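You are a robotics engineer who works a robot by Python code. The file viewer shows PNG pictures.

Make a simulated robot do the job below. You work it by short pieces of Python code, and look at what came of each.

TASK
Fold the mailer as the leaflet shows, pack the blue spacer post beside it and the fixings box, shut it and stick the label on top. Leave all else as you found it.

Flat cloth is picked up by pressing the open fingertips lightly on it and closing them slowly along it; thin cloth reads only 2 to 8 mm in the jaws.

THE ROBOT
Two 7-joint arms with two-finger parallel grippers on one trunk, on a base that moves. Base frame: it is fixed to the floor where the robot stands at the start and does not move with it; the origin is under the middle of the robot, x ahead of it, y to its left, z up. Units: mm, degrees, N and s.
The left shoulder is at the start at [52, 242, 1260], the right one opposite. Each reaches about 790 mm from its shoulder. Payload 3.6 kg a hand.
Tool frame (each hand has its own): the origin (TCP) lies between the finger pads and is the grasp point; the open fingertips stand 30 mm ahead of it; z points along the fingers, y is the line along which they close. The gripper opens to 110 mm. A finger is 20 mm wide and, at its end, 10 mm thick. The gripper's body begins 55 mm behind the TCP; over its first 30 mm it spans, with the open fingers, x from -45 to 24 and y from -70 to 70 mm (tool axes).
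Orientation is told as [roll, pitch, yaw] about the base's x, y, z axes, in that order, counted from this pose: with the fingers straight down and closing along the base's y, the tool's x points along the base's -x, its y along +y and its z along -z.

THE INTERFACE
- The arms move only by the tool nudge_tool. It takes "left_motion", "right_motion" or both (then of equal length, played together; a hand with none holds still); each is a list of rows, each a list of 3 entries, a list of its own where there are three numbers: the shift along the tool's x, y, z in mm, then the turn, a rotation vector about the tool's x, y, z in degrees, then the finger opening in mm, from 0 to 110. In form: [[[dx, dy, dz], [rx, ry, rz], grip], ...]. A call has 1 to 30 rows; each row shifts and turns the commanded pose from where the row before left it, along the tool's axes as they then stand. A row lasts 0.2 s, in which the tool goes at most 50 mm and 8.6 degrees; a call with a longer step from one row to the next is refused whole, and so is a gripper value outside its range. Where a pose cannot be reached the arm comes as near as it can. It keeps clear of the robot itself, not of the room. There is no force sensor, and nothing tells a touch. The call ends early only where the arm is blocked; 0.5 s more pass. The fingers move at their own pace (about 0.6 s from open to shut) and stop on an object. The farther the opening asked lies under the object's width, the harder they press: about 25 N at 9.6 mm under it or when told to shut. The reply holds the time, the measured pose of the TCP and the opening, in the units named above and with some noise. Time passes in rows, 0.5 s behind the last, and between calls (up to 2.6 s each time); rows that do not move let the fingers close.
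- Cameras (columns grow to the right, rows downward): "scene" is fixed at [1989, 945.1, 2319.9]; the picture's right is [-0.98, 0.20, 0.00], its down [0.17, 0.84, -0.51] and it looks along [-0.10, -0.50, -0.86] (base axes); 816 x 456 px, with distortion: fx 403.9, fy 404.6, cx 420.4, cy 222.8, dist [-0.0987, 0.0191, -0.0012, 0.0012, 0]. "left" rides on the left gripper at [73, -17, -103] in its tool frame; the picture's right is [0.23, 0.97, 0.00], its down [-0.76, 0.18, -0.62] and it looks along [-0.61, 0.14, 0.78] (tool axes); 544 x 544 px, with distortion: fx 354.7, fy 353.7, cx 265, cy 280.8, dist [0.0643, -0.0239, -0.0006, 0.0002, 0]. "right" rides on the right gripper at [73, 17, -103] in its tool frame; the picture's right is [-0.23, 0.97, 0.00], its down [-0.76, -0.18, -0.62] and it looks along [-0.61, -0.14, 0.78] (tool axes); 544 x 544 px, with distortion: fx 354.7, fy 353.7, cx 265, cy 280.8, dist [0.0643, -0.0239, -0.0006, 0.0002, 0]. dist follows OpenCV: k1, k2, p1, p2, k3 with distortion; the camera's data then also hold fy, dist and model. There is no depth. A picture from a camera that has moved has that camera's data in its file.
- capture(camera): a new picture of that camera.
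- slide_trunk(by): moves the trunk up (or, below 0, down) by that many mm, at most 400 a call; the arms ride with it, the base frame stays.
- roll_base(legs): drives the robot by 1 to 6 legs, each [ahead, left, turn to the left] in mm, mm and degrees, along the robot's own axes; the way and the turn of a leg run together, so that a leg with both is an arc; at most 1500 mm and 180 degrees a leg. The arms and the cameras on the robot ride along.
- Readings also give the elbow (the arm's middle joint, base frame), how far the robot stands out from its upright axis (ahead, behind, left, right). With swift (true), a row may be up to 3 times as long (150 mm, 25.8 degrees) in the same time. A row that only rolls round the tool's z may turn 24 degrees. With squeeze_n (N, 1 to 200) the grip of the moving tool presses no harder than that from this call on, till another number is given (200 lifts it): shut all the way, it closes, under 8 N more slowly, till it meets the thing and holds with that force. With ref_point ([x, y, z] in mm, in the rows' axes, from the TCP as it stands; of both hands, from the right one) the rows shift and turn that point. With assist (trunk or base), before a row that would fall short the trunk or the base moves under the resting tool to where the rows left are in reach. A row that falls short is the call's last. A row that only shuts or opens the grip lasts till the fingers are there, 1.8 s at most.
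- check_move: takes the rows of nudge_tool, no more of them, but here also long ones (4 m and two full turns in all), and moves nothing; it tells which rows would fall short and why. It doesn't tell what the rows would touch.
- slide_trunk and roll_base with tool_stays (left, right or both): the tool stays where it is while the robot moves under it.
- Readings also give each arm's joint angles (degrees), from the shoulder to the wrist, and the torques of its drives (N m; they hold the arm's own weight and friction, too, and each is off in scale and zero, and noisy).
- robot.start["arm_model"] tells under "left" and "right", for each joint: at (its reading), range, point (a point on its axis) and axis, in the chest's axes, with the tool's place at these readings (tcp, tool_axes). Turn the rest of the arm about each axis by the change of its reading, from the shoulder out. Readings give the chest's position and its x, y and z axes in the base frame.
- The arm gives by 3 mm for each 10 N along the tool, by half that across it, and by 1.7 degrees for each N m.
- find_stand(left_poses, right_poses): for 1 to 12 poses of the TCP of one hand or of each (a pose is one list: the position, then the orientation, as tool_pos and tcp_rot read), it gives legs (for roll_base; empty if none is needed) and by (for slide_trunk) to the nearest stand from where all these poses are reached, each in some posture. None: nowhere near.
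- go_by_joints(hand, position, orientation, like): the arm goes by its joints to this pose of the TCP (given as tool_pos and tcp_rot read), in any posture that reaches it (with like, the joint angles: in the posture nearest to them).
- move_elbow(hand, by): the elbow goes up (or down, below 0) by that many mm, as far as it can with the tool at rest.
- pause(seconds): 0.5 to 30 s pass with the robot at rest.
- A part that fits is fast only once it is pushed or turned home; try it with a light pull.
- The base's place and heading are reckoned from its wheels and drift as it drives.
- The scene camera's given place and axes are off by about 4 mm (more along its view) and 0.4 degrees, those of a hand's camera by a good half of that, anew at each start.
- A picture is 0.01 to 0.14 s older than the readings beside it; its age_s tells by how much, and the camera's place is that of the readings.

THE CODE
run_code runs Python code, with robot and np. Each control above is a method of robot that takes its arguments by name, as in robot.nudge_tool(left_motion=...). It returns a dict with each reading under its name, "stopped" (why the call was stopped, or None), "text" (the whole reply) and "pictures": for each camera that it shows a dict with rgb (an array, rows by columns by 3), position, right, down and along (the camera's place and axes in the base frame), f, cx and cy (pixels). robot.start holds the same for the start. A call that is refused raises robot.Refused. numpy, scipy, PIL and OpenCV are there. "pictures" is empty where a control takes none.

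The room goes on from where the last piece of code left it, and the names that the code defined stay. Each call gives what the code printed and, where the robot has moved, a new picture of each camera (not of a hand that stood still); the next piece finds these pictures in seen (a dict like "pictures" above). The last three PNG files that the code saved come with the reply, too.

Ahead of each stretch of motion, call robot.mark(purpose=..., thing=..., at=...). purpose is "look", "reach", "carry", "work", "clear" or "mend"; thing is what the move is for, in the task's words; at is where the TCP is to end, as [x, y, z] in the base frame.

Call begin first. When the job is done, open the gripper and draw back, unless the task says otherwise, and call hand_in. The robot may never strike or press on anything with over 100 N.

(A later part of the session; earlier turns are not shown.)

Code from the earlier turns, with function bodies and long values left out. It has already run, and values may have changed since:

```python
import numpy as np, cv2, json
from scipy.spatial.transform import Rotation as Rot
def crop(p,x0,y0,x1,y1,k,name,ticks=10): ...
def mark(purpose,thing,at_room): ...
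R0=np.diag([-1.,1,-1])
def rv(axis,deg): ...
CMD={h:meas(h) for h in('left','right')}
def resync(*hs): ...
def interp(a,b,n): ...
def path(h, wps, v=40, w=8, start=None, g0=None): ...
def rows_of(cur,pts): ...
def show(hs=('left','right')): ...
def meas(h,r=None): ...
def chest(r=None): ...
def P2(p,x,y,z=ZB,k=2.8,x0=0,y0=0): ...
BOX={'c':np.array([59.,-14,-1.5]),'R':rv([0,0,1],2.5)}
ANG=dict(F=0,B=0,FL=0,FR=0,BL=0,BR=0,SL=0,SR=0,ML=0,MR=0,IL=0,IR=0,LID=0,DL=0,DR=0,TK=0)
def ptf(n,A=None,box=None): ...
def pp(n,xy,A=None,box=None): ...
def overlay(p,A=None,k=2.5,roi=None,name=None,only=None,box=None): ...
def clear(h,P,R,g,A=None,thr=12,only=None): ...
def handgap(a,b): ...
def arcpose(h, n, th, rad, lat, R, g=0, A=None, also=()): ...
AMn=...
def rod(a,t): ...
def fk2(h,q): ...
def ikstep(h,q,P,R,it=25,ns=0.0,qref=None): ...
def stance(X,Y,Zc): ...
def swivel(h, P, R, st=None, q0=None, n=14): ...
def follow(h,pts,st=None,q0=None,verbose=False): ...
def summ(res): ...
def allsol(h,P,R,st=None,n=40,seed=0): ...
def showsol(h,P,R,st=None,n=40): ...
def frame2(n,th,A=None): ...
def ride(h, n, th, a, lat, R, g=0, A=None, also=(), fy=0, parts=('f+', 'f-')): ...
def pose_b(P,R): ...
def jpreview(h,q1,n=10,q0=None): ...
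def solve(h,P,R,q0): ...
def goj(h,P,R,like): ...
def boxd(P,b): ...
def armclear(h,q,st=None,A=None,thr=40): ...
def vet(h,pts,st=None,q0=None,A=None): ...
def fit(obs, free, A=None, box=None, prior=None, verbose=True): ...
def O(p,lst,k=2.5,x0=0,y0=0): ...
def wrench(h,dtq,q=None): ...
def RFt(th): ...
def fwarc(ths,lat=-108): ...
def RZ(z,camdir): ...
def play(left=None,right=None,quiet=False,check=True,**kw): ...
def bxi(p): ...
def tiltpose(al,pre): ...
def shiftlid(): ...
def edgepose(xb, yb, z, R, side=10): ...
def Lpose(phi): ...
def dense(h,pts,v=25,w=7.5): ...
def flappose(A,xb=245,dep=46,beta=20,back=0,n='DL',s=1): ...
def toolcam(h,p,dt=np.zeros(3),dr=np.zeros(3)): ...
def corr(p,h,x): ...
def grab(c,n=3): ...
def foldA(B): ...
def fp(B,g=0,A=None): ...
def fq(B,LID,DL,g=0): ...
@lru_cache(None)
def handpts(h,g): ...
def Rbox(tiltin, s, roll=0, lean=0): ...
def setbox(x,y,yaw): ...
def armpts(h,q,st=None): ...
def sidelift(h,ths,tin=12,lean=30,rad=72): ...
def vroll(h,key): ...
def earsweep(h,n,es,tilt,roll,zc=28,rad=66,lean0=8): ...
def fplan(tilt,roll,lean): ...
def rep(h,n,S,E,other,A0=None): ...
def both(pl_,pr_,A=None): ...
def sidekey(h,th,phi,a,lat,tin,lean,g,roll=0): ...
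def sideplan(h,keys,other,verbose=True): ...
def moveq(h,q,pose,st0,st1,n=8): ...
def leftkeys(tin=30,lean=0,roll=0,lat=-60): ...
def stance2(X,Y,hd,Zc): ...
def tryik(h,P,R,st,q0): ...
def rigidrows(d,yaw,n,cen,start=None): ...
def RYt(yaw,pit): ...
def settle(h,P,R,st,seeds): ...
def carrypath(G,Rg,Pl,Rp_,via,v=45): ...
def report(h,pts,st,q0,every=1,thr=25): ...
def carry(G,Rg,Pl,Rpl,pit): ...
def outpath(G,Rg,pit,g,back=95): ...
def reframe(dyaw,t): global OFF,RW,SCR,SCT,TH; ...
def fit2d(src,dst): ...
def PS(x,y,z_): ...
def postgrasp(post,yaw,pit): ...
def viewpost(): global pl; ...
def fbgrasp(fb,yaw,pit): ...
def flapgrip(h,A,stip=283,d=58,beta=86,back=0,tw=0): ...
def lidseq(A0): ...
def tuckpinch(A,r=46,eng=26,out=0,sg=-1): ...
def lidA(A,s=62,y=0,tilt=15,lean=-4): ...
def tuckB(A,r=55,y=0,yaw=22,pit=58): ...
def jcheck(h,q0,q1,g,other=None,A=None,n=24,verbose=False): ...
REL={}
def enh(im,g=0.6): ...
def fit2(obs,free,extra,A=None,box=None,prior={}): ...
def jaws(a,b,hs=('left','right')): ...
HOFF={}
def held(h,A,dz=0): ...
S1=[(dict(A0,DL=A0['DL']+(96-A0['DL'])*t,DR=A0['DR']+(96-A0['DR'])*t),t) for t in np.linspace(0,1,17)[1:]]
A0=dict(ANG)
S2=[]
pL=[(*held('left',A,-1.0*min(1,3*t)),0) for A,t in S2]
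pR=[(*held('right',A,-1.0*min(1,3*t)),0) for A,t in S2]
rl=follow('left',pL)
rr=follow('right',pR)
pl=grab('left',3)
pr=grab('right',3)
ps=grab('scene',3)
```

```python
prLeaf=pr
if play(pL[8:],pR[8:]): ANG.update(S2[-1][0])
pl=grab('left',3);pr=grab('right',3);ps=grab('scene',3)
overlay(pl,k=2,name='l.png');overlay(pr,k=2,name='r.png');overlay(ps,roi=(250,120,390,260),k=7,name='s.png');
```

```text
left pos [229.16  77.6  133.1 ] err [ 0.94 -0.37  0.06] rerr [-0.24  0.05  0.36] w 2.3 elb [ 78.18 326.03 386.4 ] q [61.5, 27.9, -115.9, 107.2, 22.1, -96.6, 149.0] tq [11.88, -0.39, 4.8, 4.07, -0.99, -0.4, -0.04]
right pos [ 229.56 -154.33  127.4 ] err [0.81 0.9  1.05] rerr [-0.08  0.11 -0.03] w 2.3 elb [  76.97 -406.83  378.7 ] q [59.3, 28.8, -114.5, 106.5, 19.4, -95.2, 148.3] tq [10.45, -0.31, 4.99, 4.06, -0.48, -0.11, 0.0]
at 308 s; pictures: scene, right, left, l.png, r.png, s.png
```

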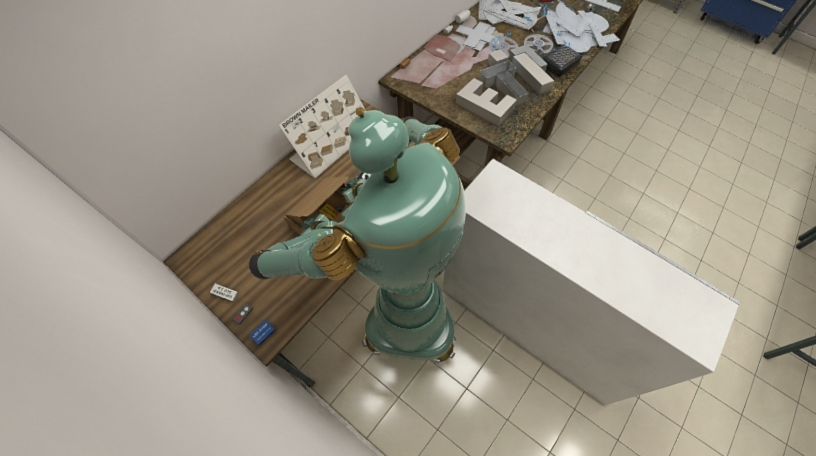

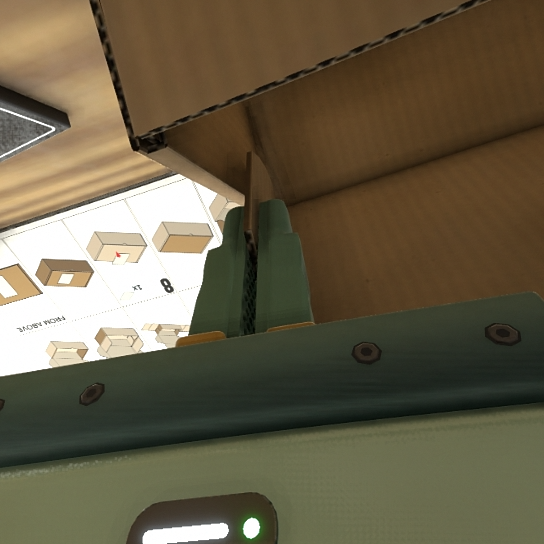

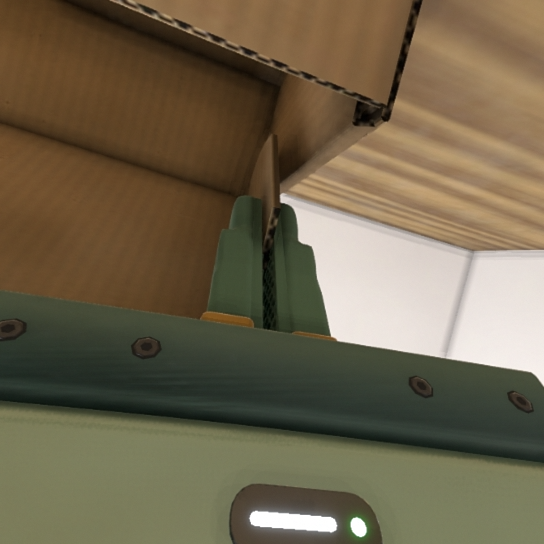

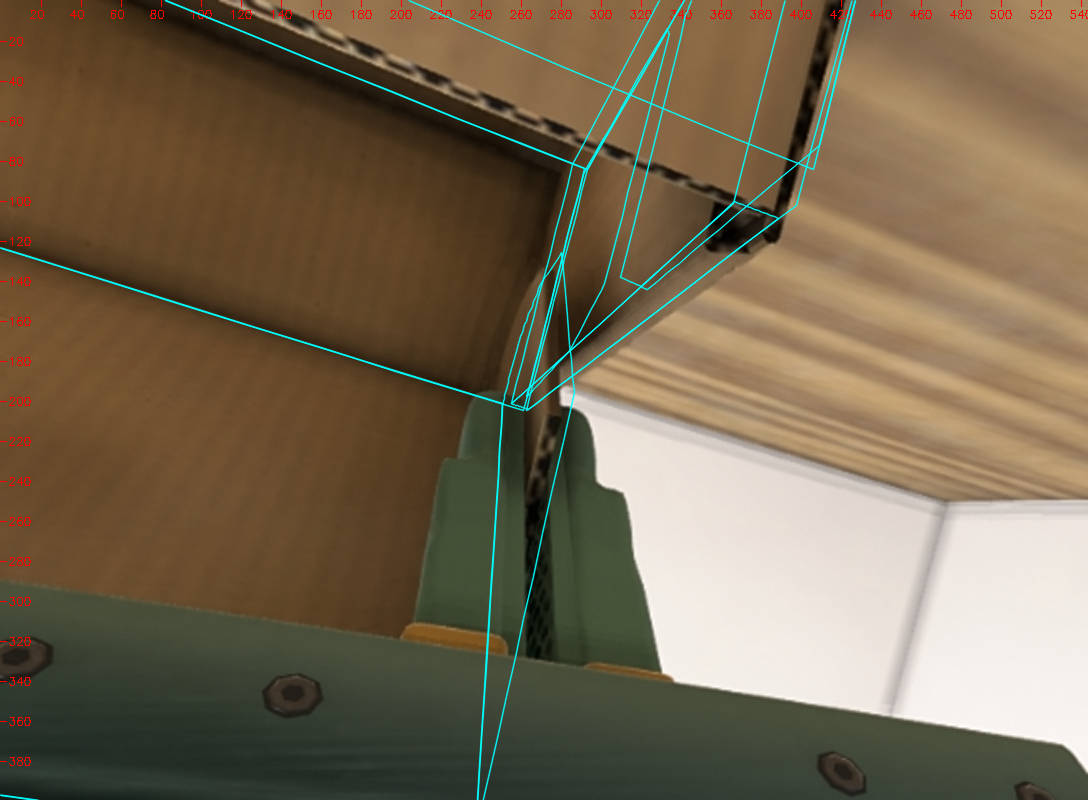

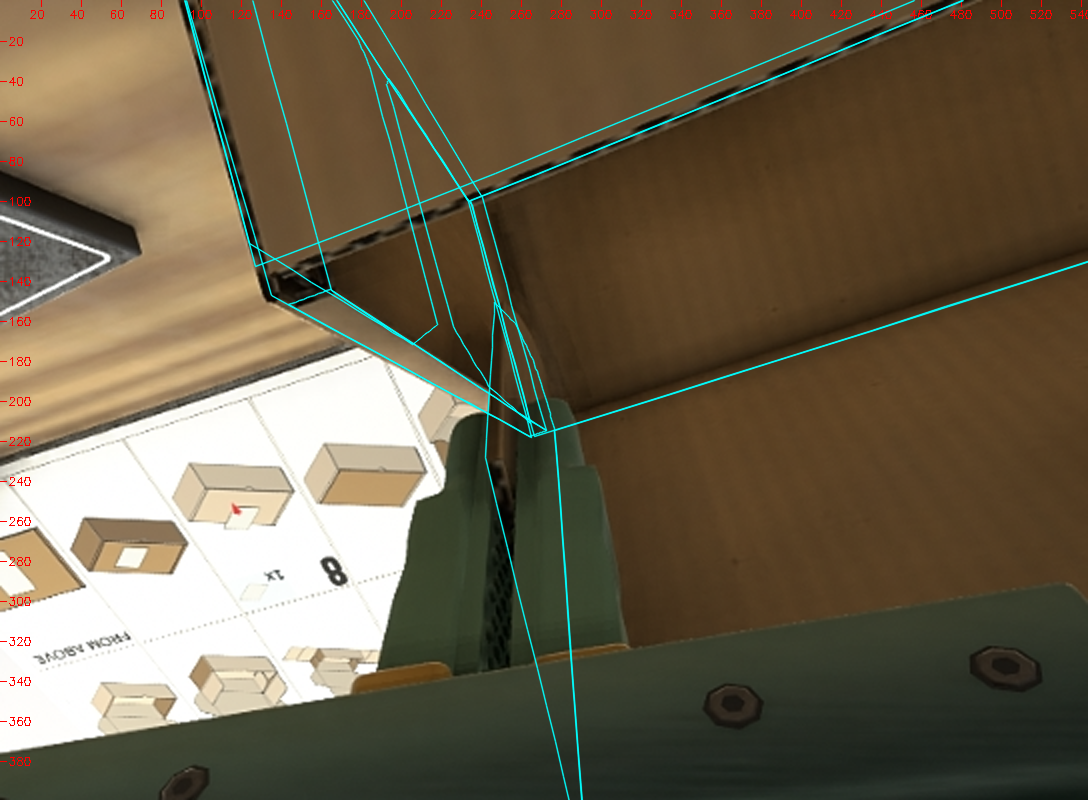

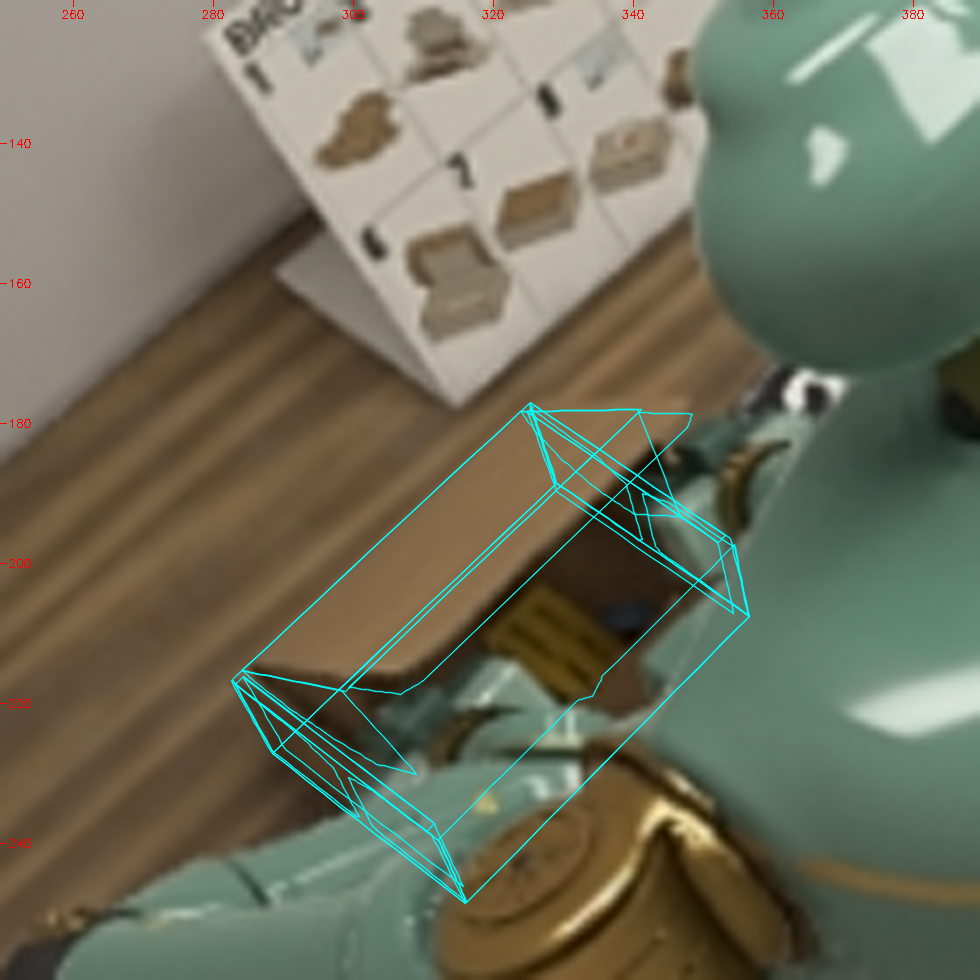

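```python
resync('left','right')
print(ANG['LID'],ANG['B'])
c=CMD['left'];Rgrip=(*CMD['right'],0)
A1=dict(ANG,DL=91,F=89.5)
PA,RA=lidA(A1);nL=-ptf('LID',A1)[0][:,2];print(PA,nL)
Rs=interp(c,(c[0],RA),12)
w1=c[0]-44*c[1][:,2]
wps=[(c[0],c[1],20),(w1,c[1],20),(w1+[0,60,0],c[1],20),(w1+[22,105,22],Rs[2][1],10),(np.array([290,150,205.]),Rs[7][1],0),(np.array([335,60,205.]),Rs[10][1],0),(PA+[6,0,22],RA,0)]
pL=path('left',wps,v=30,w=8.4)
res=follow('left',pL)
for x,r_ in zip(pL,res): print(x[0].round(),round(r_[0]),r_[4].round(),r_[3].round(),armclear('left',r_[4],None,A1,30),clear('left',*x,A1,thr=16),handgap(x,Rgrip))
print(robot.check_move(left_motion=rows_of(CMD['left'],pL))['text'])
```

```text
50.5 90
[327.25 -29.57 163.02] [0.64 0.01 0.77]
[229.  78. 133.] 0 [  61.   28. -115.  107.   22.  -96.  148.] [ 78. 327. 385.] {'TK': 17} {'f+:DL': 3.1, 'f-:DL': 13.0, 'body:TK': 7.5} 114
[211.  77. 146.] 0 [  59.   30. -114.  112.   23. -101.  148.] [ 71. 335. 381.] {'TK': 27} {'f+:DL': 3.1, 'f-:DL': 13.2, 'body:TK': 8.8} 114
[194.  77. 159.] 0 [  57.   31. -112.  117.   24. -107.  149.] [ 63. 342. 376.] {} {'f+:DL': 4.7, 'f-:DL': 13.4, 'body:TK': 10.1} 114
[194. 107. 159.] 0 [  59.   36. -114.  119.   20. -103.  148.] [ 54. 367. 389.] {} {'f-:DL': 4.4, 'body:TK': 12.7} 144
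[194. 137. 159.] 0 [  60.   42. -116.  121.   17.  -98.  147.] [ 44. 391. 402.] {} {} 174
[199. 148. 165.] 0 [  66.   45. -120.  122.   15.  -89.  140.] [ 45. 407. 427.] {} {} 191
[205. 159. 170.] 0 [  71.   48. -123.  123.   13.  -79.  132.] [ 42. 421. 450.] {} {} 208
[210. 171. 176.] 0 [  76.   52. -126.  123.   12.  -69.  123.] [ 37. 434. 470.] {} {} 223
[216. 182. 181.] 0 [  81.   55. -128.  123.   12.  -59.  113.] [ 30. 445. 489.] {} {} 237
[228. 176. 185.] 0 [  85.   54. -130.  120.   17.  -50.  103.] [ 38. 441. 503.] {} {} 235
[240. 171. 189.] 0 [  90.   51. -132.  118.   23.  -42.   92.] [ 50. 434. 520.] {} {} 234
[253. 166. 193.] 0 [  96.   48. -136.  114.   30.  -34.   80.] [ 64. 421. 539.] {} {} 234
[265. 161. 197.] 0 [ 102.   42. -142.  110.   38.  -25.   69.] [ 82. 401. 563.] {} {} 235
[278. 155. 201.] 19 [ 107.   35. -147.  105.   50.  -15.   54.] [102. 371. 590.] {} {} 236
[290. 150. 205.] 189 [ 116.   23. -147.  103.   58.    0.   46.] [118. 314. 642.] {} {} 238
[301. 128. 205.] 253 [ 119.   14. -147.  101.   38.   10.   64.] [126. 266. 663.] {} {} 224
[312. 105. 205.] 228 [ 117.   10. -147.   93.   11.   17.   86.] [134. 242. 652.] {} {} 210
[324.  82. 205.] 117 [ 110.   10. -147.   82.  -21.   27.  106.] [145. 240. 614.] {} {} 197
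[335.  60. 205.] 13 [ 103.    9. -147.   71.  -38.   40.  109.] [151. 235. 580.] {} {} 187
[335.  38. 200.] 0 [ 101.    6. -145.   67.  -42.   43.  110.] [153. 221. 567.] {} {} 168
[334.  15. 195.] 0 [  98.    3. -143.   63.  -46.   47.  110.] [154. 205. 554.] {} {} 151
[334.  -7. 190.] 0 [  95.    0. -140.   58.  -49.   51.  110.] [154. 188. 540.] {} {} 134
[333. -30. 185.] 0 [  92.   -3. -138.   52.  -53.   56.  108.] [152. 169. 523.] {} {} 120
every row is in reach
at 308 s; pictures: scene
```

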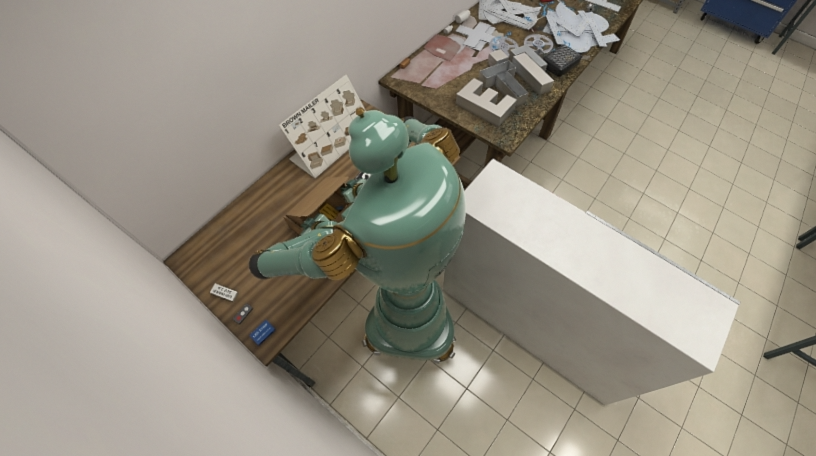

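```python
def orient(pit,roll,tilt): return BOX['R']@rv([0,1,0],-pit)@rv([1,0,0],-tilt)@rv([0,0,1],-roll)@R0
print(Rot.from_matrix(orient(50,0,0).T@c[1]).as_rotvec(degrees=True),Rot.from_matrix(orient(-4,90,15).T@RA).as_rotvec(degrees=True))
wps=[(c[0],c[1],20),(w1,c[1],20),(w1+[0,62,0],c[1],20),(np.array([235,165,175.]),orient(32,4,0),10),(np.array([295,155,200.]),orient(8,28,4),0),(np.array([335,70,205.]),orient(-2,62,10),0),(PA+[6,0,22],RA,0)]
pL=path('left',wps,v=32,w=8.5)
res=follow('left',pL)
for x,r_ in zip(pL,res): print(x[0].round(),round(r_[0]),r_[4].round(),r_[3].round(),armclear('left',r_[4],None,A1,30),clear('left',*x,A1,thr=16),handgap(x,Rgrip))
print(robot.check_move(left_motion=rows_of(CMD['left'],pL))['text'])
```

```text
[-0.35 -3.92 -5.39] [0. 0. 0.]
[229.  78. 133.] 0 [  61.   28. -115.  107.   22.  -96.  148.] [ 78. 327. 385.] {'TK': 17} {'f+:DL': 3.1, 'f-:DL': 13.0, 'body:TK': 7.5} 114
[211.  77. 146.] 0 [  59.   30. -114.  112.   23. -101.  148.] [ 71. 335. 381.] {'TK': 27} {'f+:DL': 3.1, 'f-:DL': 13.2, 'body:TK': 8.8} 114
[194.  77. 159.] 0 [  57.   31. -112.  117.   24. -107.  149.] [ 63. 342. 376.] {} {'f+:DL': 4.7, 'f-:DL': 13.4, 'body:TK': 10.1} 114
[194. 108. 159.] 0 [  59.   37. -114.  119.   20. -102.  148.] [ 54. 368. 389.] {} {'f-:DL': 5.4, 'body:TK': 13.3} 145
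[194. 139. 159.] 0 [  60.   42. -116.  121.   16.  -98.  147.] [ 43. 393. 403.] {} {} 176
[207. 148. 164.] 0 [  67.   44. -117.  121.   25.  -89.  138.] [ 53. 401. 432.] {} {} 188
[221. 156. 170.] 0 [  74.   45. -118.  120.   35.  -81.  127.] [ 62. 405. 459.] {} {} 199
[235. 165. 175.] 0 [  80.   45. -119.  117.   47.  -73.  116.] [ 70. 405. 483.] {} {} 211
[250. 162. 181.] 0 [  86.   43. -120.  113.   57.  -66.  100.] [ 80. 400. 502.] {} {} 215
[265. 160. 188.] 0 [  90.   41. -121.  107.   69.  -60.   84.] [ 90. 390. 519.] {} {} 218
[280. 158. 194.] 0 [  92.   38. -122.  100.   84.  -58.   66.] [100. 377. 531.] {} {} 222
[295. 155. 200.] 0 [  93.   35. -121.   92.   99.  -61.   49.] [111. 361. 535.] {} {} 227
[303. 138. 201.] 0 [  92.   32. -119.   88.  104.  -62.   40.] [117. 349. 529.] {} {} 216
[311. 121. 202.] 0 [  90.   29. -116.   84.  108.  -63.   30.] [124. 335. 523.] {} {} 207
[319. 104. 203.] 0 [  89.   26. -114.   79.  113.  -66.   21.] [130. 319. 516.] {} {} 199
[327.  87. 204.] 0 [  87.   23. -112.   73.  117.  -69.   12.] [135. 302. 508.] {} {} 192
[335.  70. 205.] 0 [  86.   19. -109.   67.  122.  -73.    3.] [140. 281. 500.] {} {} 186
[335.  45. 200.] 0 [  84.   16. -107.   64.  121.  -73.   -4.] [143. 265. 492.] {} {} 167
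[334.  20. 195.] 0 [  82.   13. -106.   61.  121.  -73.  -10.] [144. 247. 482.] {} {} 150
[334.  -5. 190.] 0 [  80.    9. -104.   57.  121.  -73.  -18.] [144. 226. 473.] {} {} 134
[333. -30. 185.] 0 [  78.    5. -102.   52.  121.  -74.  -26.] [143. 203. 464.] {} {} 120
every row is in reach
at 308 s; pictures: scene
```

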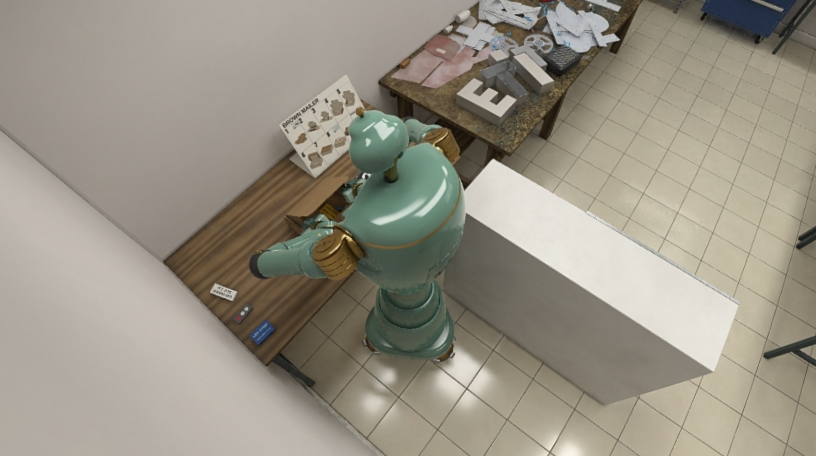

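```python
w1=c[0]-50*c[1][:,2]
wps=[(w1,c[1],22),(w1+[2,64,0],c[1],22)]
pL=[(c[0],c[1],0),(c[0],c[1],8),(c[0],c[1],14),(c[0],c[1],22)]+path('left',wps,v=26,w=8.5)
mark('clear','left dust flap of the mailer lid',pL[-1][0])
play(pL,[Rgrip],squeeze_n=32)
pl=grab('left',3);pr=grab('right',3);ps=grab('scene',3)
overlay(pl,A1,k=2,name='l.png');overlay(pr,A1,k=2,name='r.png');overlay(ps,A1,roi=(250,120,390,260),k=7,name='s.png');
```

```text
left pos [190.8 140.3 163.9] err [ 0.03 -0.38  1.34] rerr [-0.02  0.1  -0.3 ] w 22.4 elb [ 35.97 399.21 405.8 ] q [60.0, 43.2, -114.8, 122.5, 16.2, -97.9, 145.6] tq [9.65, 2.22, 4.08, 3.97, -0.56, -0.52, -0.03]
right pos [ 228.76 -152.78  126.6 ] err [-0.8   1.55 -0.8 ] rerr [-0.04  0.11  0.02] w 2.6 elb [  76.6  -408.07  379.6 ] q [59.3, 28.8, -114.4, 106.8, 19.5, -95.4, 148.2] tq [10.77, 0.14, 5.17, 2.9, -0.5, -0.5, 0.02]
at 311 s; pictures: scene, left, l.png, r.png, s.png
```

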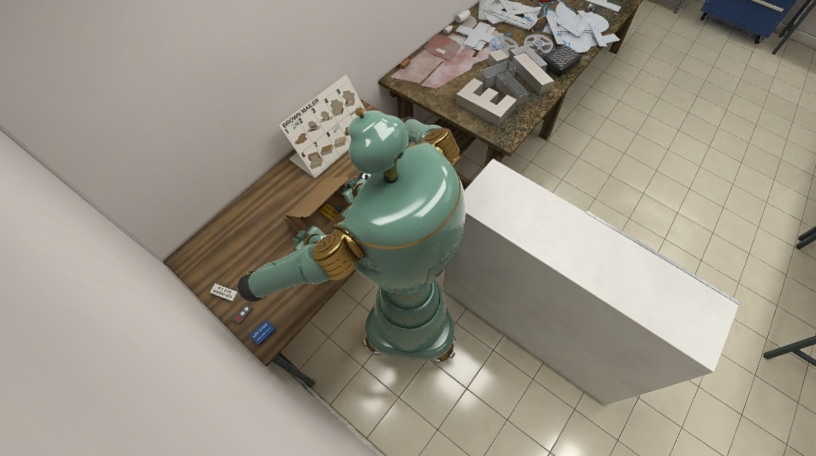

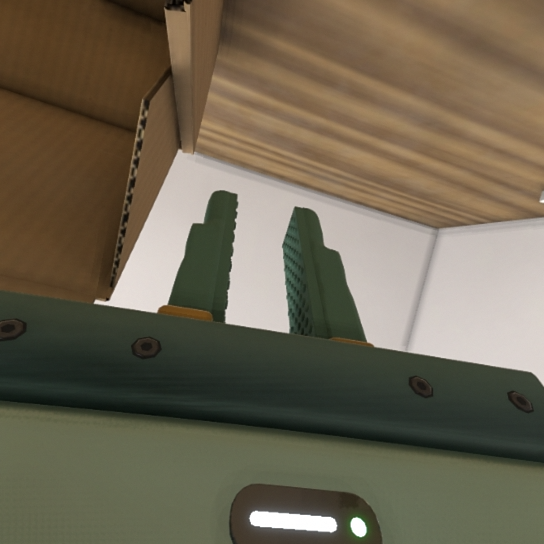

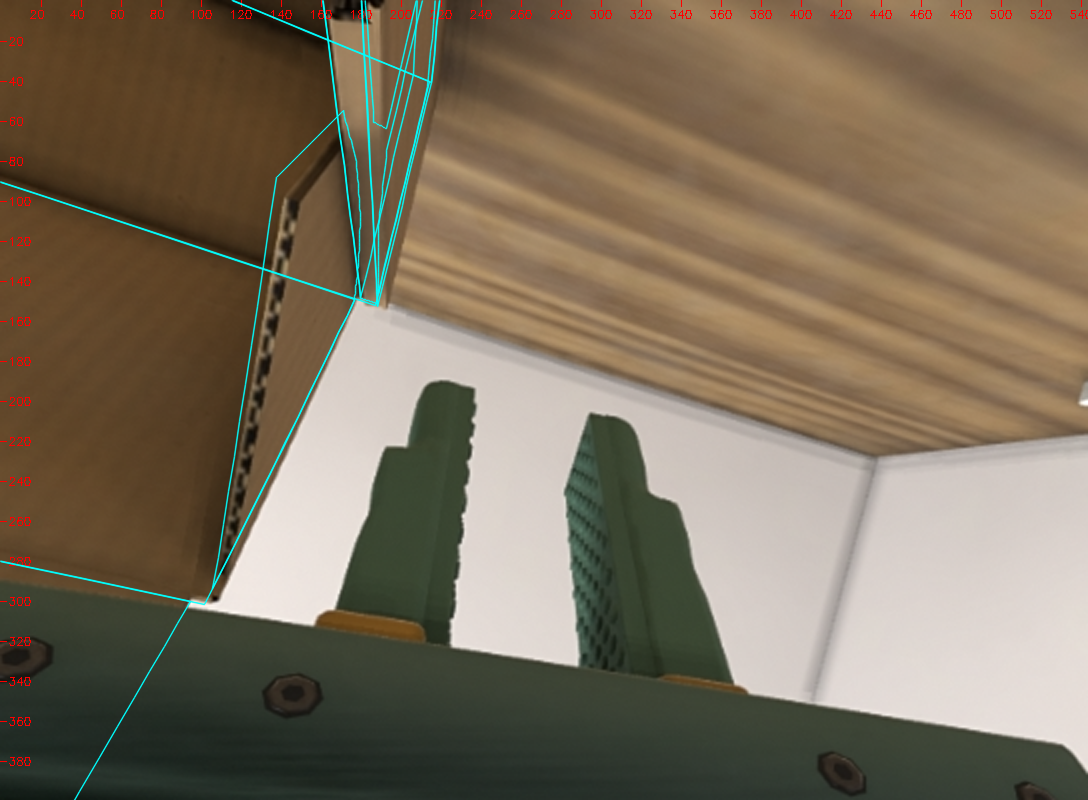

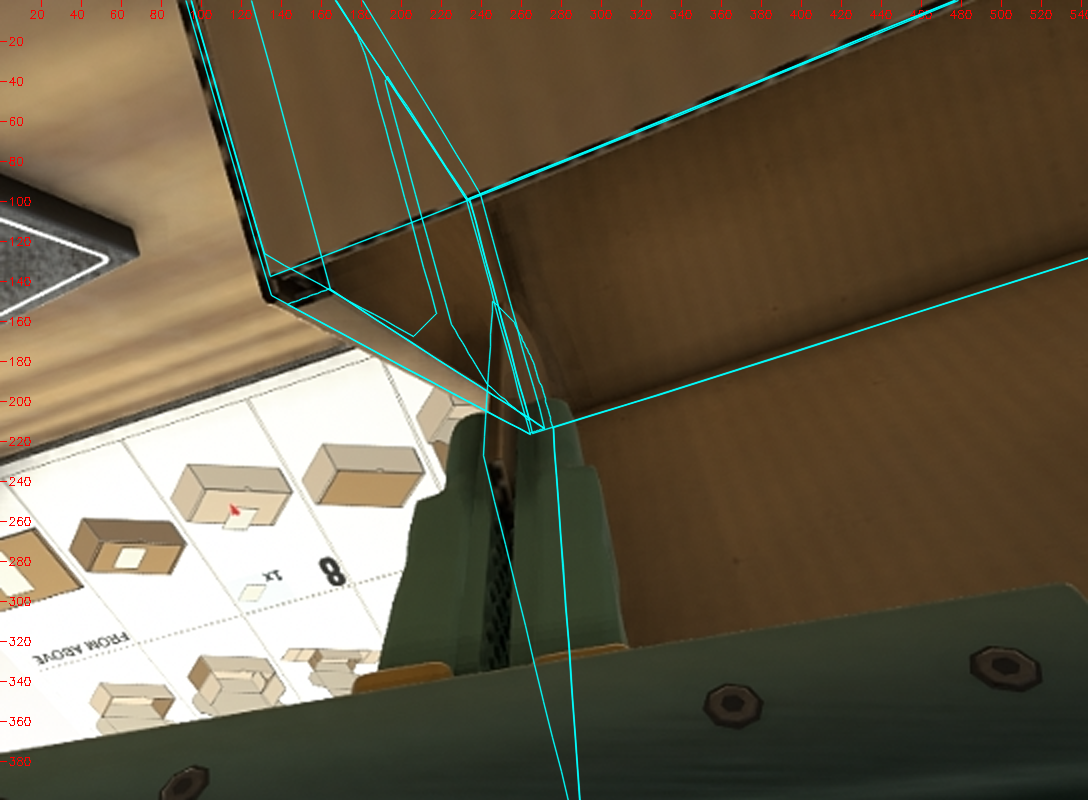

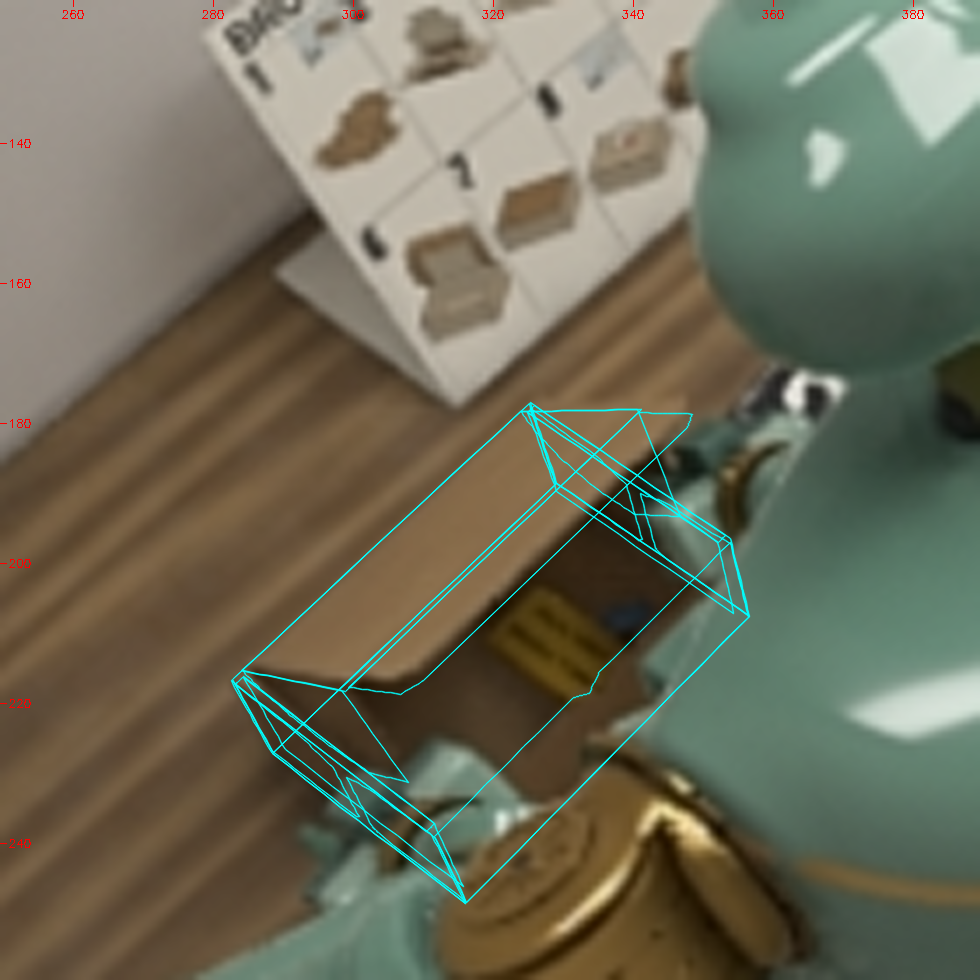

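```python
ANG.update(DL=90,F=89.5);plB=pl;prB=pr
resync('left')
wps=[(np.array([235,167,177.]),orient(32,4,0),10),(np.array([295,155,200.]),orient(8,28,4),0),(np.array([335,70,203.]),orient(-2,62,10),0),(PA+[2,0,14],RA,0)]
pL=path('left',wps,v=34,w=8.5)
print(len(pL),vet('left',pL))
mark('reach','back of the mailer lid',PA)
play(pL,None)
pl=grab('left',3);ps=grab('scene',3)
overlay(pl,k=2,name='l.png');overlay(ps,roi=(250,120,390,260),k=7,name='s.png');
```

```text
16 maxerr 0.0 margin 21 (j4) elbY 204..409 elbZ 430..532 qend [  78.    5. -102.   52.  120.  -73.  -25.] {'TK': 52}
left pos [328.89 -27.08 174.9 ] err [-0.37  2.49 -2.12] rerr [-0.14  0.05  0.09] w 0.0 elb [136.95 204.38 453.3 ] q [76.9, 5.7, -100.6, 52.5, 119.1, -73.5, -25.2] tq [18.49, -0.44, 4.67, 0.57, 0.12, 0.29, 0.01]
at 314 s; pictures: scene, left, l.png, s.png
```

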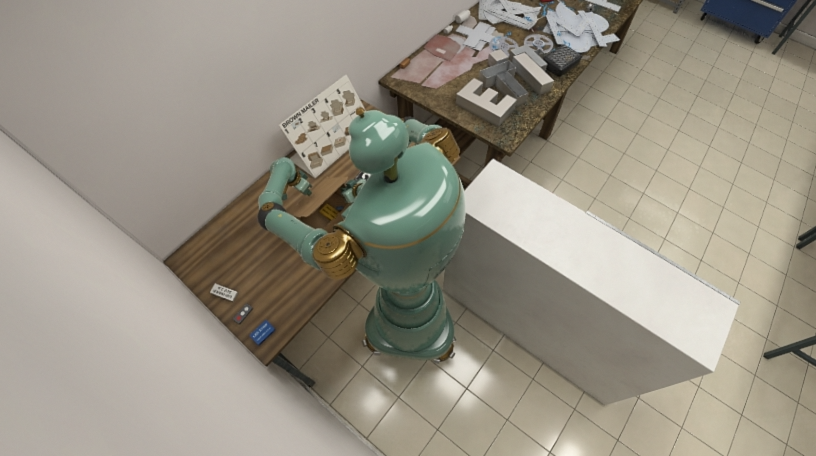

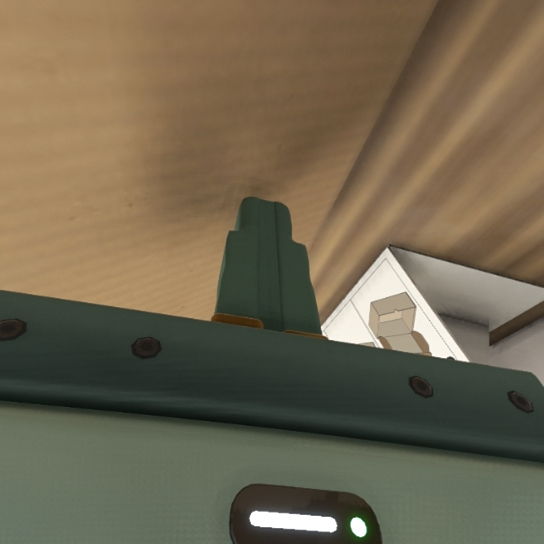

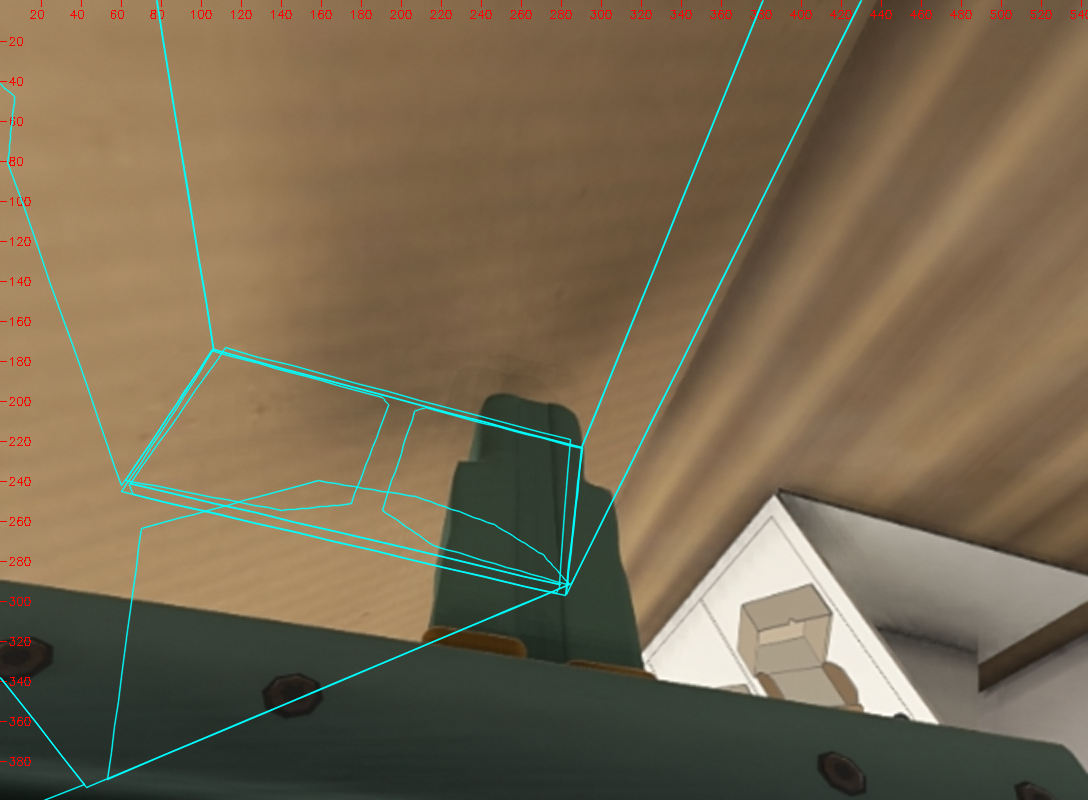

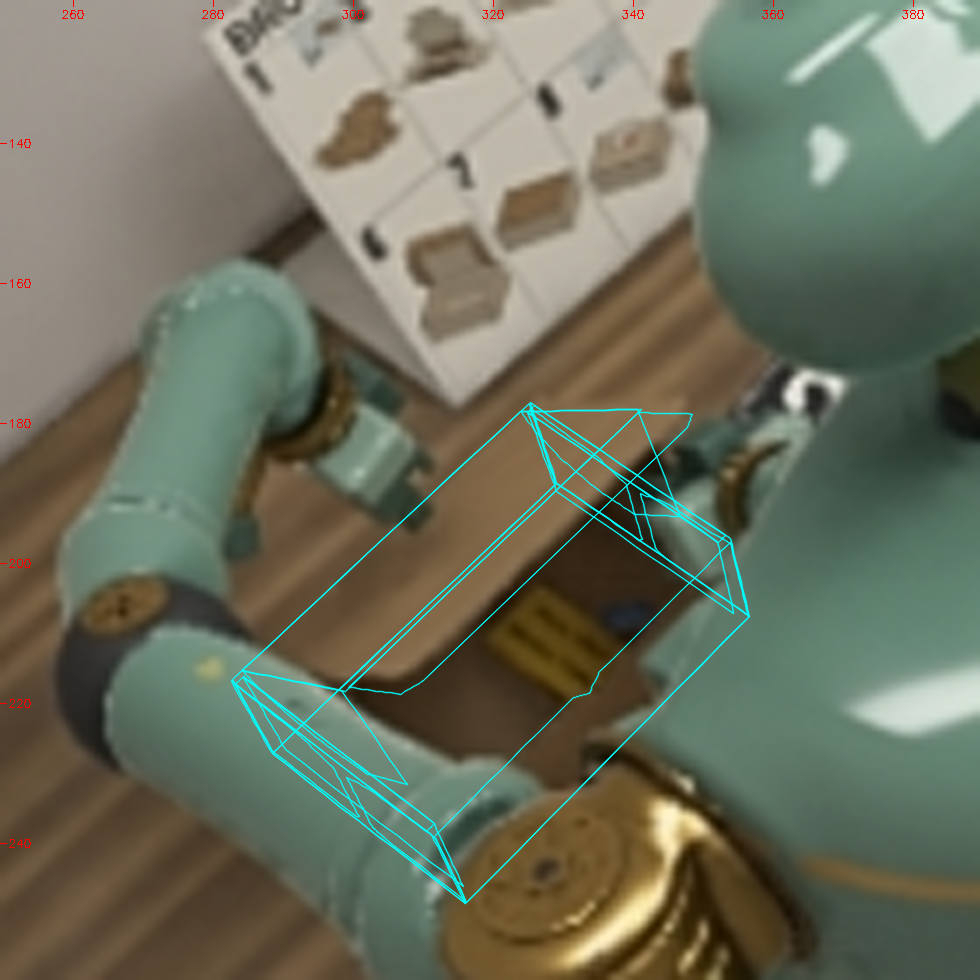

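```python
st=chest();Lp=(PA,RA,0)
for sg in(-1,1):
  for tk in(0,45,95):
    A=dict(ANG,TK=tk);P,R=tuckpinch(A,sg=sg);print(sg,tk,P.round(),'camdir',R[:,0],handgap(Lp,(P,R,0)),clear('right',P,R,3,A,thr=14));showsol('right',P,R)
```

```text
-1 0 [ 201. -161.  226.] camdir [ 0.77  0.01 -0.64] 110 {'f+:TK': 0.5, 'f-:TK': 0.5}
     [ -72. -423.  279.] [ 15.  29. -24.  84. -82.  87.   8.]
     [  -1. -493.  374.] [ 43.  48. -77.  84. -28.  65. -13.]
     [ 104. -444.  481.] [  84.   35. -147.   84.   25.   80.  -56.]
     [ -85. -357.  250.] [  11.   15.   -4.   84.  139. -107. -106.]
     [ -43. -469.  321.] [  25.   41.  -47.   84.  164.  -73. -138.]
     [ 102. -446.  480.] [  84.   35. -146.   84. -110.  -79.  169.]
-1 45 [ 191. -161.  192.] camdir [1.   0.01 0.1 ] 121 {'f+:TK': 0.5, 'f-:TK': 0.5}
     [ -72. -426.  281.] [ 15.  30. -29.  79. -77.  85. -44.]
     [   6. -483.  369.] [ 44.  46. -85.  79. -23.  67. -67.]
     [ 103. -433.  455.] [  79.   32. -147.   79.   25.   83. -105.]
     [ -91. -346.  246.] [   9.   12.   -2.   79.  138. -110. -155.]
     [  51. -475.  412.] [  63.   44. -115.   79. -140.  -70.  135.]
     [  86. -452.  441.] [  74.   37. -137.   79. -119.  -77.  126.]
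-1 95 [ 211. -161.  159.] camdir [0.57 0.01 0.82] 123 {'f+:TK': 0.5, 'f+:DR': -0.1, 'f-:TK': 0.5}
     [ -61. -328.  251.] [  15.    9.    1.   64. -121.  116. -107.]
     [  -0. -446.  329.] [  36.   37.  -70.   64.  -40.   78. -114.]
     [ 104. -404.  422.] [  72.   27. -147.   64.   24.   90. -154.]
     [ -32. -423.  295.] [ 25.  31. -44.  64. 164. -85. 124.]
     [  25. -451.  354.] [  46.   39.  -89.   64. -160.  -76.  100.]
     [  79. -431.  403.] [  65.   33. -128.   64. -123.  -82.   84.]
1 0 [ 201. -161.  226.] camdir [-0.77 -0.01  0.64] 110 {'f+:TK': 0.5, 'f-:TK': 0.5}
     [ -10. -490.  363.] [ 39.  47. -71.  84. -34.  66. 171.]
     [  72. -475.  452.] [  74.   43. -127.   84.   11.   70.  137.]
     [ 104. -444.  481.] [  84.   35. -147.   84.   25.   80.  124.]
     [ -73. -420.  278.] [ 14.  29. -23.  84. 148. -87.  60.]
     [  14. -494.  391.] [  50.   49.  -88.   84. -164.  -64.   16.]
     [ 103. -446.  480.] [  84.   35. -146.   84. -110.  -79.  -11.]
1 45 [ 191. -161.  192.] camdir [-1.   -0.01 -0.1 ] 121 {'f+:TK': 0.5, 'f-:TK': 0.5}
     [ -80. -408.  269.] [ 13.  26. -22.  79. -86.  91. 137.]
     [  30. -482.  393.] [  55.   45. -102.   79.   -9.   68.  104.]
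     [ 103. -433.  455.] [  79.   32. -147.   79.   25.   83.   75.]
     [ -85. -392.  261.] [ 11.  22. -16.  79. 144. -96.  15.]
     [   9. -483.  372.] [  46.   46.  -87.   79. -164.  -67.  -31.]
     [ 103. -433.  455.] [  79.   32. -147.   79. -107.  -83.  -57.]
1 95 [ 211. -161.  159.] camdir [-0.57 -0.01 -0.82] 123 {'f+:TK': 0.5, 'f-:TK': 0.5, 'f-:DR': -0.1}
     [ -50. -392.  273.] [ 19.  23. -26.  64. -86.  95.  78.]
     [  74. -435.  398.] [  63.   34. -124.   64.    7.   81.   39.]
     [ 104. -404.  422.] [  72.   27. -147.   64.   24.   90.   26.]
     [ -59. -358.  258.] [  16.   15.  -11.   64.  142. -106.  -37.]
     [  18. -451.  348.] [  43.   38.  -84.   64. -164.  -76.  -78.]
     [ 104. -404.  422.] [  72.   27. -147.   64. -103.  -90. -101.]
at 314 s; pictures: none, as the robot has not moved
```

```python
resync('right');c=CMD['right'];A2=dict(ANG,DR=90)
w1=c[0]-50*c[1][:,2]
for outd in(70,110,150):
  pR=path('right',[(w1,c[1],22),(w1+[2,-outd,0],c[1],30)],v=30);res=follow('right',pR);qs=res[-1][4]
  print(outd,pR[-1][0].round(),qs.round(),res[-1][3].round(),vet('right',pR))
  for out in(60,90,120):
    P,R=tuckpinch(A2,out=out)
    for like in([43,50,-73,81,-33,73,-5],[60,50,-100,84,-10,70,-25]):
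        q1,e,el=solve('right',P,R,like);print('    ',out,P.round(),q1.round(),round(e,1),el.round(),jcheck('right',qs,q1,30,Lp,A2,n=20))
```

```text
70 [ 190. -223.  156.] [  59.   45. -115.  122.   13.  -96.  146.] [  39. -480.  401.] maxerr 0.0 margin 22 (j4) elbY -480..-415 elbZ 369..401 qend [  59.   45. -115.  122.   13.  -96.  146.] {'TK': 34}
     60 [ 202. -221.  226.] [ 39.  52. -71.  80. -34.  76. -15.] 0.0 [ -20. -510.  380.] ({'F': 30.6, 'LID': -1.0, 'TK': -1.0, 'FR': 19.0, 'SR': 10.9, 'MR': 10.9, 'IR': 12.8, 'DR': -1.0, 'other': 96, 'arm:TK': 43, 'BR': 44.1}, 'len', 219, 'dev', 87, 'sink', 29)
     60 [ 202. -221.  226.] [  58.   53. -101.   80.  -14.   76.  -29.] 0.0 [  17. -512.  422.] ({'F': -1.0, 'LID': 9.2, 'TK': 6.7, 'FR': -0.8, 'SR': -1.0, 'MR': -1.0, 'IR': -1.0, 'DR': -1.0, 'other': 126, 'BR': 47.7}, 'len', 218, 'dev', 73, 'sink', 55)
     90 [ 202. -251.  226.] [ 40.  54. -71.  77. -35.  82. -18.] 0.1 [ -24. -517.  387.] ({'F': 29.2, 'LID': -0.4, 'TK': 9.8, 'FR': 17.6, 'SR': 9.8, 'MR': 9.5, 'IR': 9.5, 'DR': -1.0, 'other': 108, 'arm:TK': 48, 'BR': 40.2}, 'len', 227, 'dev', 80, 'sink', 33)
     90 [ 202. -251.  226.] [  59.   55. -102.   77.  -16.   82.  -31.] 0.1 [  11. -518.  426.] ({'F': -0.8, 'LID': 23.8, 'TK': 25.8, 'FR': -1.0, 'SR': -1.0, 'MR': -0.9, 'IR': -1.0, 'DR': -0.9, 'other': 138, 'BR': 45.2}, 'len', 223, 'dev', 71, 'sink', 58)
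     120 [ 203. -281.  226.] [ 40.  56. -72.  73. -37.  89. -21.] 0.3 [ -26. -522.  393.] ({'F': 28.5, 'LID': 10.0, 'TK': 25.2, 'FR': 13.2, 'SR': 7.1, 'MR': 5.4, 'IR': 5.6, 'DR': -1.0, 'other': 118, 'arm:TK': 52, 'BR': 36.1}, 'len', 238, 'dev', 76, 'sink', 36)
     120 [ 203. -281.  226.] [  59.   56. -102.   73.  -19.   88.  -33.] 0.0 [   6. -523.  430.] ({'F': 1.0, 'LID': 42.4, 'TK': 36.3, 'FR': -1.0, 'SR': -1.0, 'MR': -0.9, 'IR': -0.9, 'DR': 12.8, 'other': 150, 'BR': 43.8}, 'len', 232, 'dev', 71, 'sink', 62)
110 [ 190. -263.  156.] [  61.   52. -118.  123.    8.  -89.  145.] [  21. -508.  421.] maxerr 0.0 margin 21 (j4) elbY -508..-415 elbZ 369..421 qend [  61.   52. -118.  123.    8.  -89.  145.] {'TK': 34}
     60 [ 202. -221.  226.] [ 39.  52. -71.  80. -34.  76. -15.] 0.0 [ -20. -510.  380.] ({'other': 115, 'TK': -1.0, 'F': 29.4, 'FR': 18.9, 'SR': 12.2, 'MR': 12.2, 'IR': 13.0, 'DR': -1.0, 'LID': -1.0, 'BR': 50.5}, 'len', 218, 'dev', 92, 'sink', 29)
     60 [ 202. -221.  226.] [  58.   53. -101.   80.  -14.   76.  -29.] 0.0 [  17. -512.  422.] ({'other': 141, 'F': -0.8, 'FR': 0.1, 'SR': -0.9, 'MR': -0.2, 'IR': 2.1, 'DR': -0.8, 'BR': 57.7, 'LID': 14.7, 'TK': 12.4}, 'len', 221, 'dev', 83, 'sink', 53)
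     90 [ 202. -251.  226.] [ 40.  54. -71.  77. -35.  82. -18.] 0.1 [ -24. -517.  387.] ({'other': 128, 'TK': 16.1, 'F': 28.8, 'FR': 16.7, 'SR': 10.0, 'MR': 10.0, 'IR': 11.2, 'DR': -1.0, 'LID': 7.6, 'BR': 50.4}, 'len', 220, 'dev', 90, 'sink', 32)
     90 [ 202. -251.  226.] [  59.   55. -102.   77.  -16.   82.  -31.] 0.1 [  11. -518.  426.] ({'other': 156, 'F': 6.0, 'FR': 6.4, 'SR': 2.5, 'MR': 2.6, 'DR': 15.8, 'IR': 9.0, 'BR': 59.2, 'LID': 32.1, 'TK': 33.8}, 'len', 220, 'dev', 76, 'sink', 56)
     120 [ 203. -281.  226.] [ 40.  56. -72.  73. -37.  89. -21.] 0.3 [ -26. -522.  393.] ({'other': 141, 'F': 30.5, 'FR': 15.3, 'SR': 9.1, 'MR': 9.1, 'IR': 13.1, 'DR': 0.4, 'TK': 38.3, 'LID': 25.0, 'BR': 51.4}, 'len', 225, 'dev', 82, 'sink', 35)
     120 [ 203. -281.  226.] [  59.   56. -102.   73.  -19.   88.  -33.] 0.0 [   6. -523.  430.] ({'other': 170, 'F': 15.1, 'FR': 15.0, 'SR': 13.6, 'MR': 13.8, 'IR': 20.2, 'DR': 32.7, 'LID': 52.7, 'TK': 56.0}, 'len', 224, 'dev', 73, 'sink', 60)
150 [ 190. -303.  156.] [  63.   58. -120.  123.    2.  -81.  144.] [  -1. -532.  440.] maxerr 0.0 margin 21 (j4) elbY -532..-415 elbZ 369..440 qend [  63.   58. -120.  123.    2.  -81.  144.] {'TK': 34}
     60 [ 202. -221.  226.] [ 39.  52. -71.  80. -34.  76. -15.] 0.0 [ -20. -510.  380.] ({'other': 129, 'FR': 25.6, 'SR': 19.8, 'MR': 19.8, 'DR': -0.9, 'F': 31.8, 'IR': 22.7, 'LID': 0.7, 'TK': 4.8}, 'len', 221, 'dev', 85, 'sink', 28)
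     60 [ 202. -221.  226.] [  58.   53. -101.   80.  -14.   76.  -29.] 0.0 [  17. -512.  422.] ({'other': 149, 'F': 18.7, 'FR': 20.7, 'SR': 17.0, 'MR': 18.5, 'IR': 23.7, 'DR': 12.9, 'LID': 20.8, 'TK': 18.6}, 'len', 228, 'dev', 88, 'sink', 52)
     90 [ 202. -251.  226.] [ 40.  54. -71.  77. -35.  82. -18.] 0.1 [ -24. -517.  387.] ({'other': 147, 'SR': 23.9, 'MR': 23.9, 'F': 35.4, 'FR': 29.1, 'IR': 29.1, 'DR': 12.0, 'LID': 22.1, 'TK': 26.6}, 'len', 218, 'dev', 90, 'sink', 31)
     90 [ 202. -251.  226.] [  59.   55. -102.   77.  -16.   82.  -31.] 0.1 [  11. -518.  426.] ({'other': 170, 'SR': 27.2, 'MR': 28.2, 'F': 28.6, 'FR': 29.7, 'IR': 34.4, 'DR': 32.4, 'LID': 41.0, 'TK': 42.6}, 'len', 223, 'dev', 85, 'sink', 55)
     120 [ 203. -281.  226.] [ 40.  56. -72.  73. -37.  89. -21.] 0.3 [ -26. -522.  393.] ({'other': 164, 'FR': 36.3, 'SR': 31.9, 'MR': 31.9, 'IR': 37.3, 'DR': 26.7, 'F': 42.8, 'LID': 42.3, 'TK': 49.2}, 'len', 217, 'dev', 90, 'sink', 34)
     120 [ 203. -281.  226.] [  59.   56. -102.   73.  -19.   88.  -33.] 0.0 [   6. -523.  430.] ({'other': 189, 'F': 40.7, 'FR': 41.2, 'SR': 39.6, 'MR': 40.2, 'IR': 46.7, 'DR': 52.1}, 'len', 221, 'dev', 78, 'sink', 58)
at 314 s; pictures: none, as the robot has not moved
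```

```python
resync('left','right');c=CMD['right'];cl=CMD['left']
PAt=PA+[0,2,-2.5]
mark('work','lid of the mailer',PAt)
pL=[(cl[0]+(PAt-cl[0])*t,RA,0) for t in(.5,.8,1)]
w1=c[0]-50*c[1][:,2]
ok=play(pL,None,quiet=True)
pR=[(c[0],c[1],8),(c[0],c[1],14),(c[0],c[1],22)]+path('right',[(w1,c[1],22),(w1+[2,-66,0],c[1],24),(np.array([188,-305,182.]),c[1],34)],v=30)
print([min(clear('right',*x,A2,thr=30).values(),default=99) for x in pR],vet('right',pR))
mark('reach','tuck flap of the mailer lid',tuckpinch(A2)[0])
if ok: play(None,pR,squeeze_n=200)
show(['left'])
pl=grab('left',3);pr=grab('right',3);ps=grab('scene',3)
overlay(pr,A2,k=2,name='r.png');overlay(ps,A2,roi=(250,120,390,260),k=7,name='s.png');
```

```text
[-1.0, -1.0, 1.4, 1.4, 7.9, 5.3, 15.6, 99, 99, 99, 99] maxerr 0.0 margin 16 (j4) elbY -542..-407 elbZ 366..453 qend [  65.   62. -119.  128.    4.  -81.  141.] {'TK': 23}
right pos [ 187.16 -305.39  183.5 ] err [-0.84 -0.39  1.5 ] rerr [-0.19 -0.07  0.06] w 33.8 elb [  -8.91 -541.    452.3 ] q [63.7, 62.0, -118.1, 128.0, 4.0, -81.7, 140.1] tq [8.4, 3.95, 5.12, 3.06, -0.69, -0.49, -0.03]
left pos [328.72 -28.87 161.6 ] err [ 1.47 -1.3   1.08] rerr [-0.23 -0.24  0.37] w 0.0 elb [138.29 201.74 448.8 ] q [75.2, 4.7, -100.3, 50.1, 118.3, -72.5, -26.8] tq [16.44, -0.49, 3.52, 0.49, 0.07, -0.08, 0.0]
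at 318 s; pictures: scene, right, left, r.png, s.png
```

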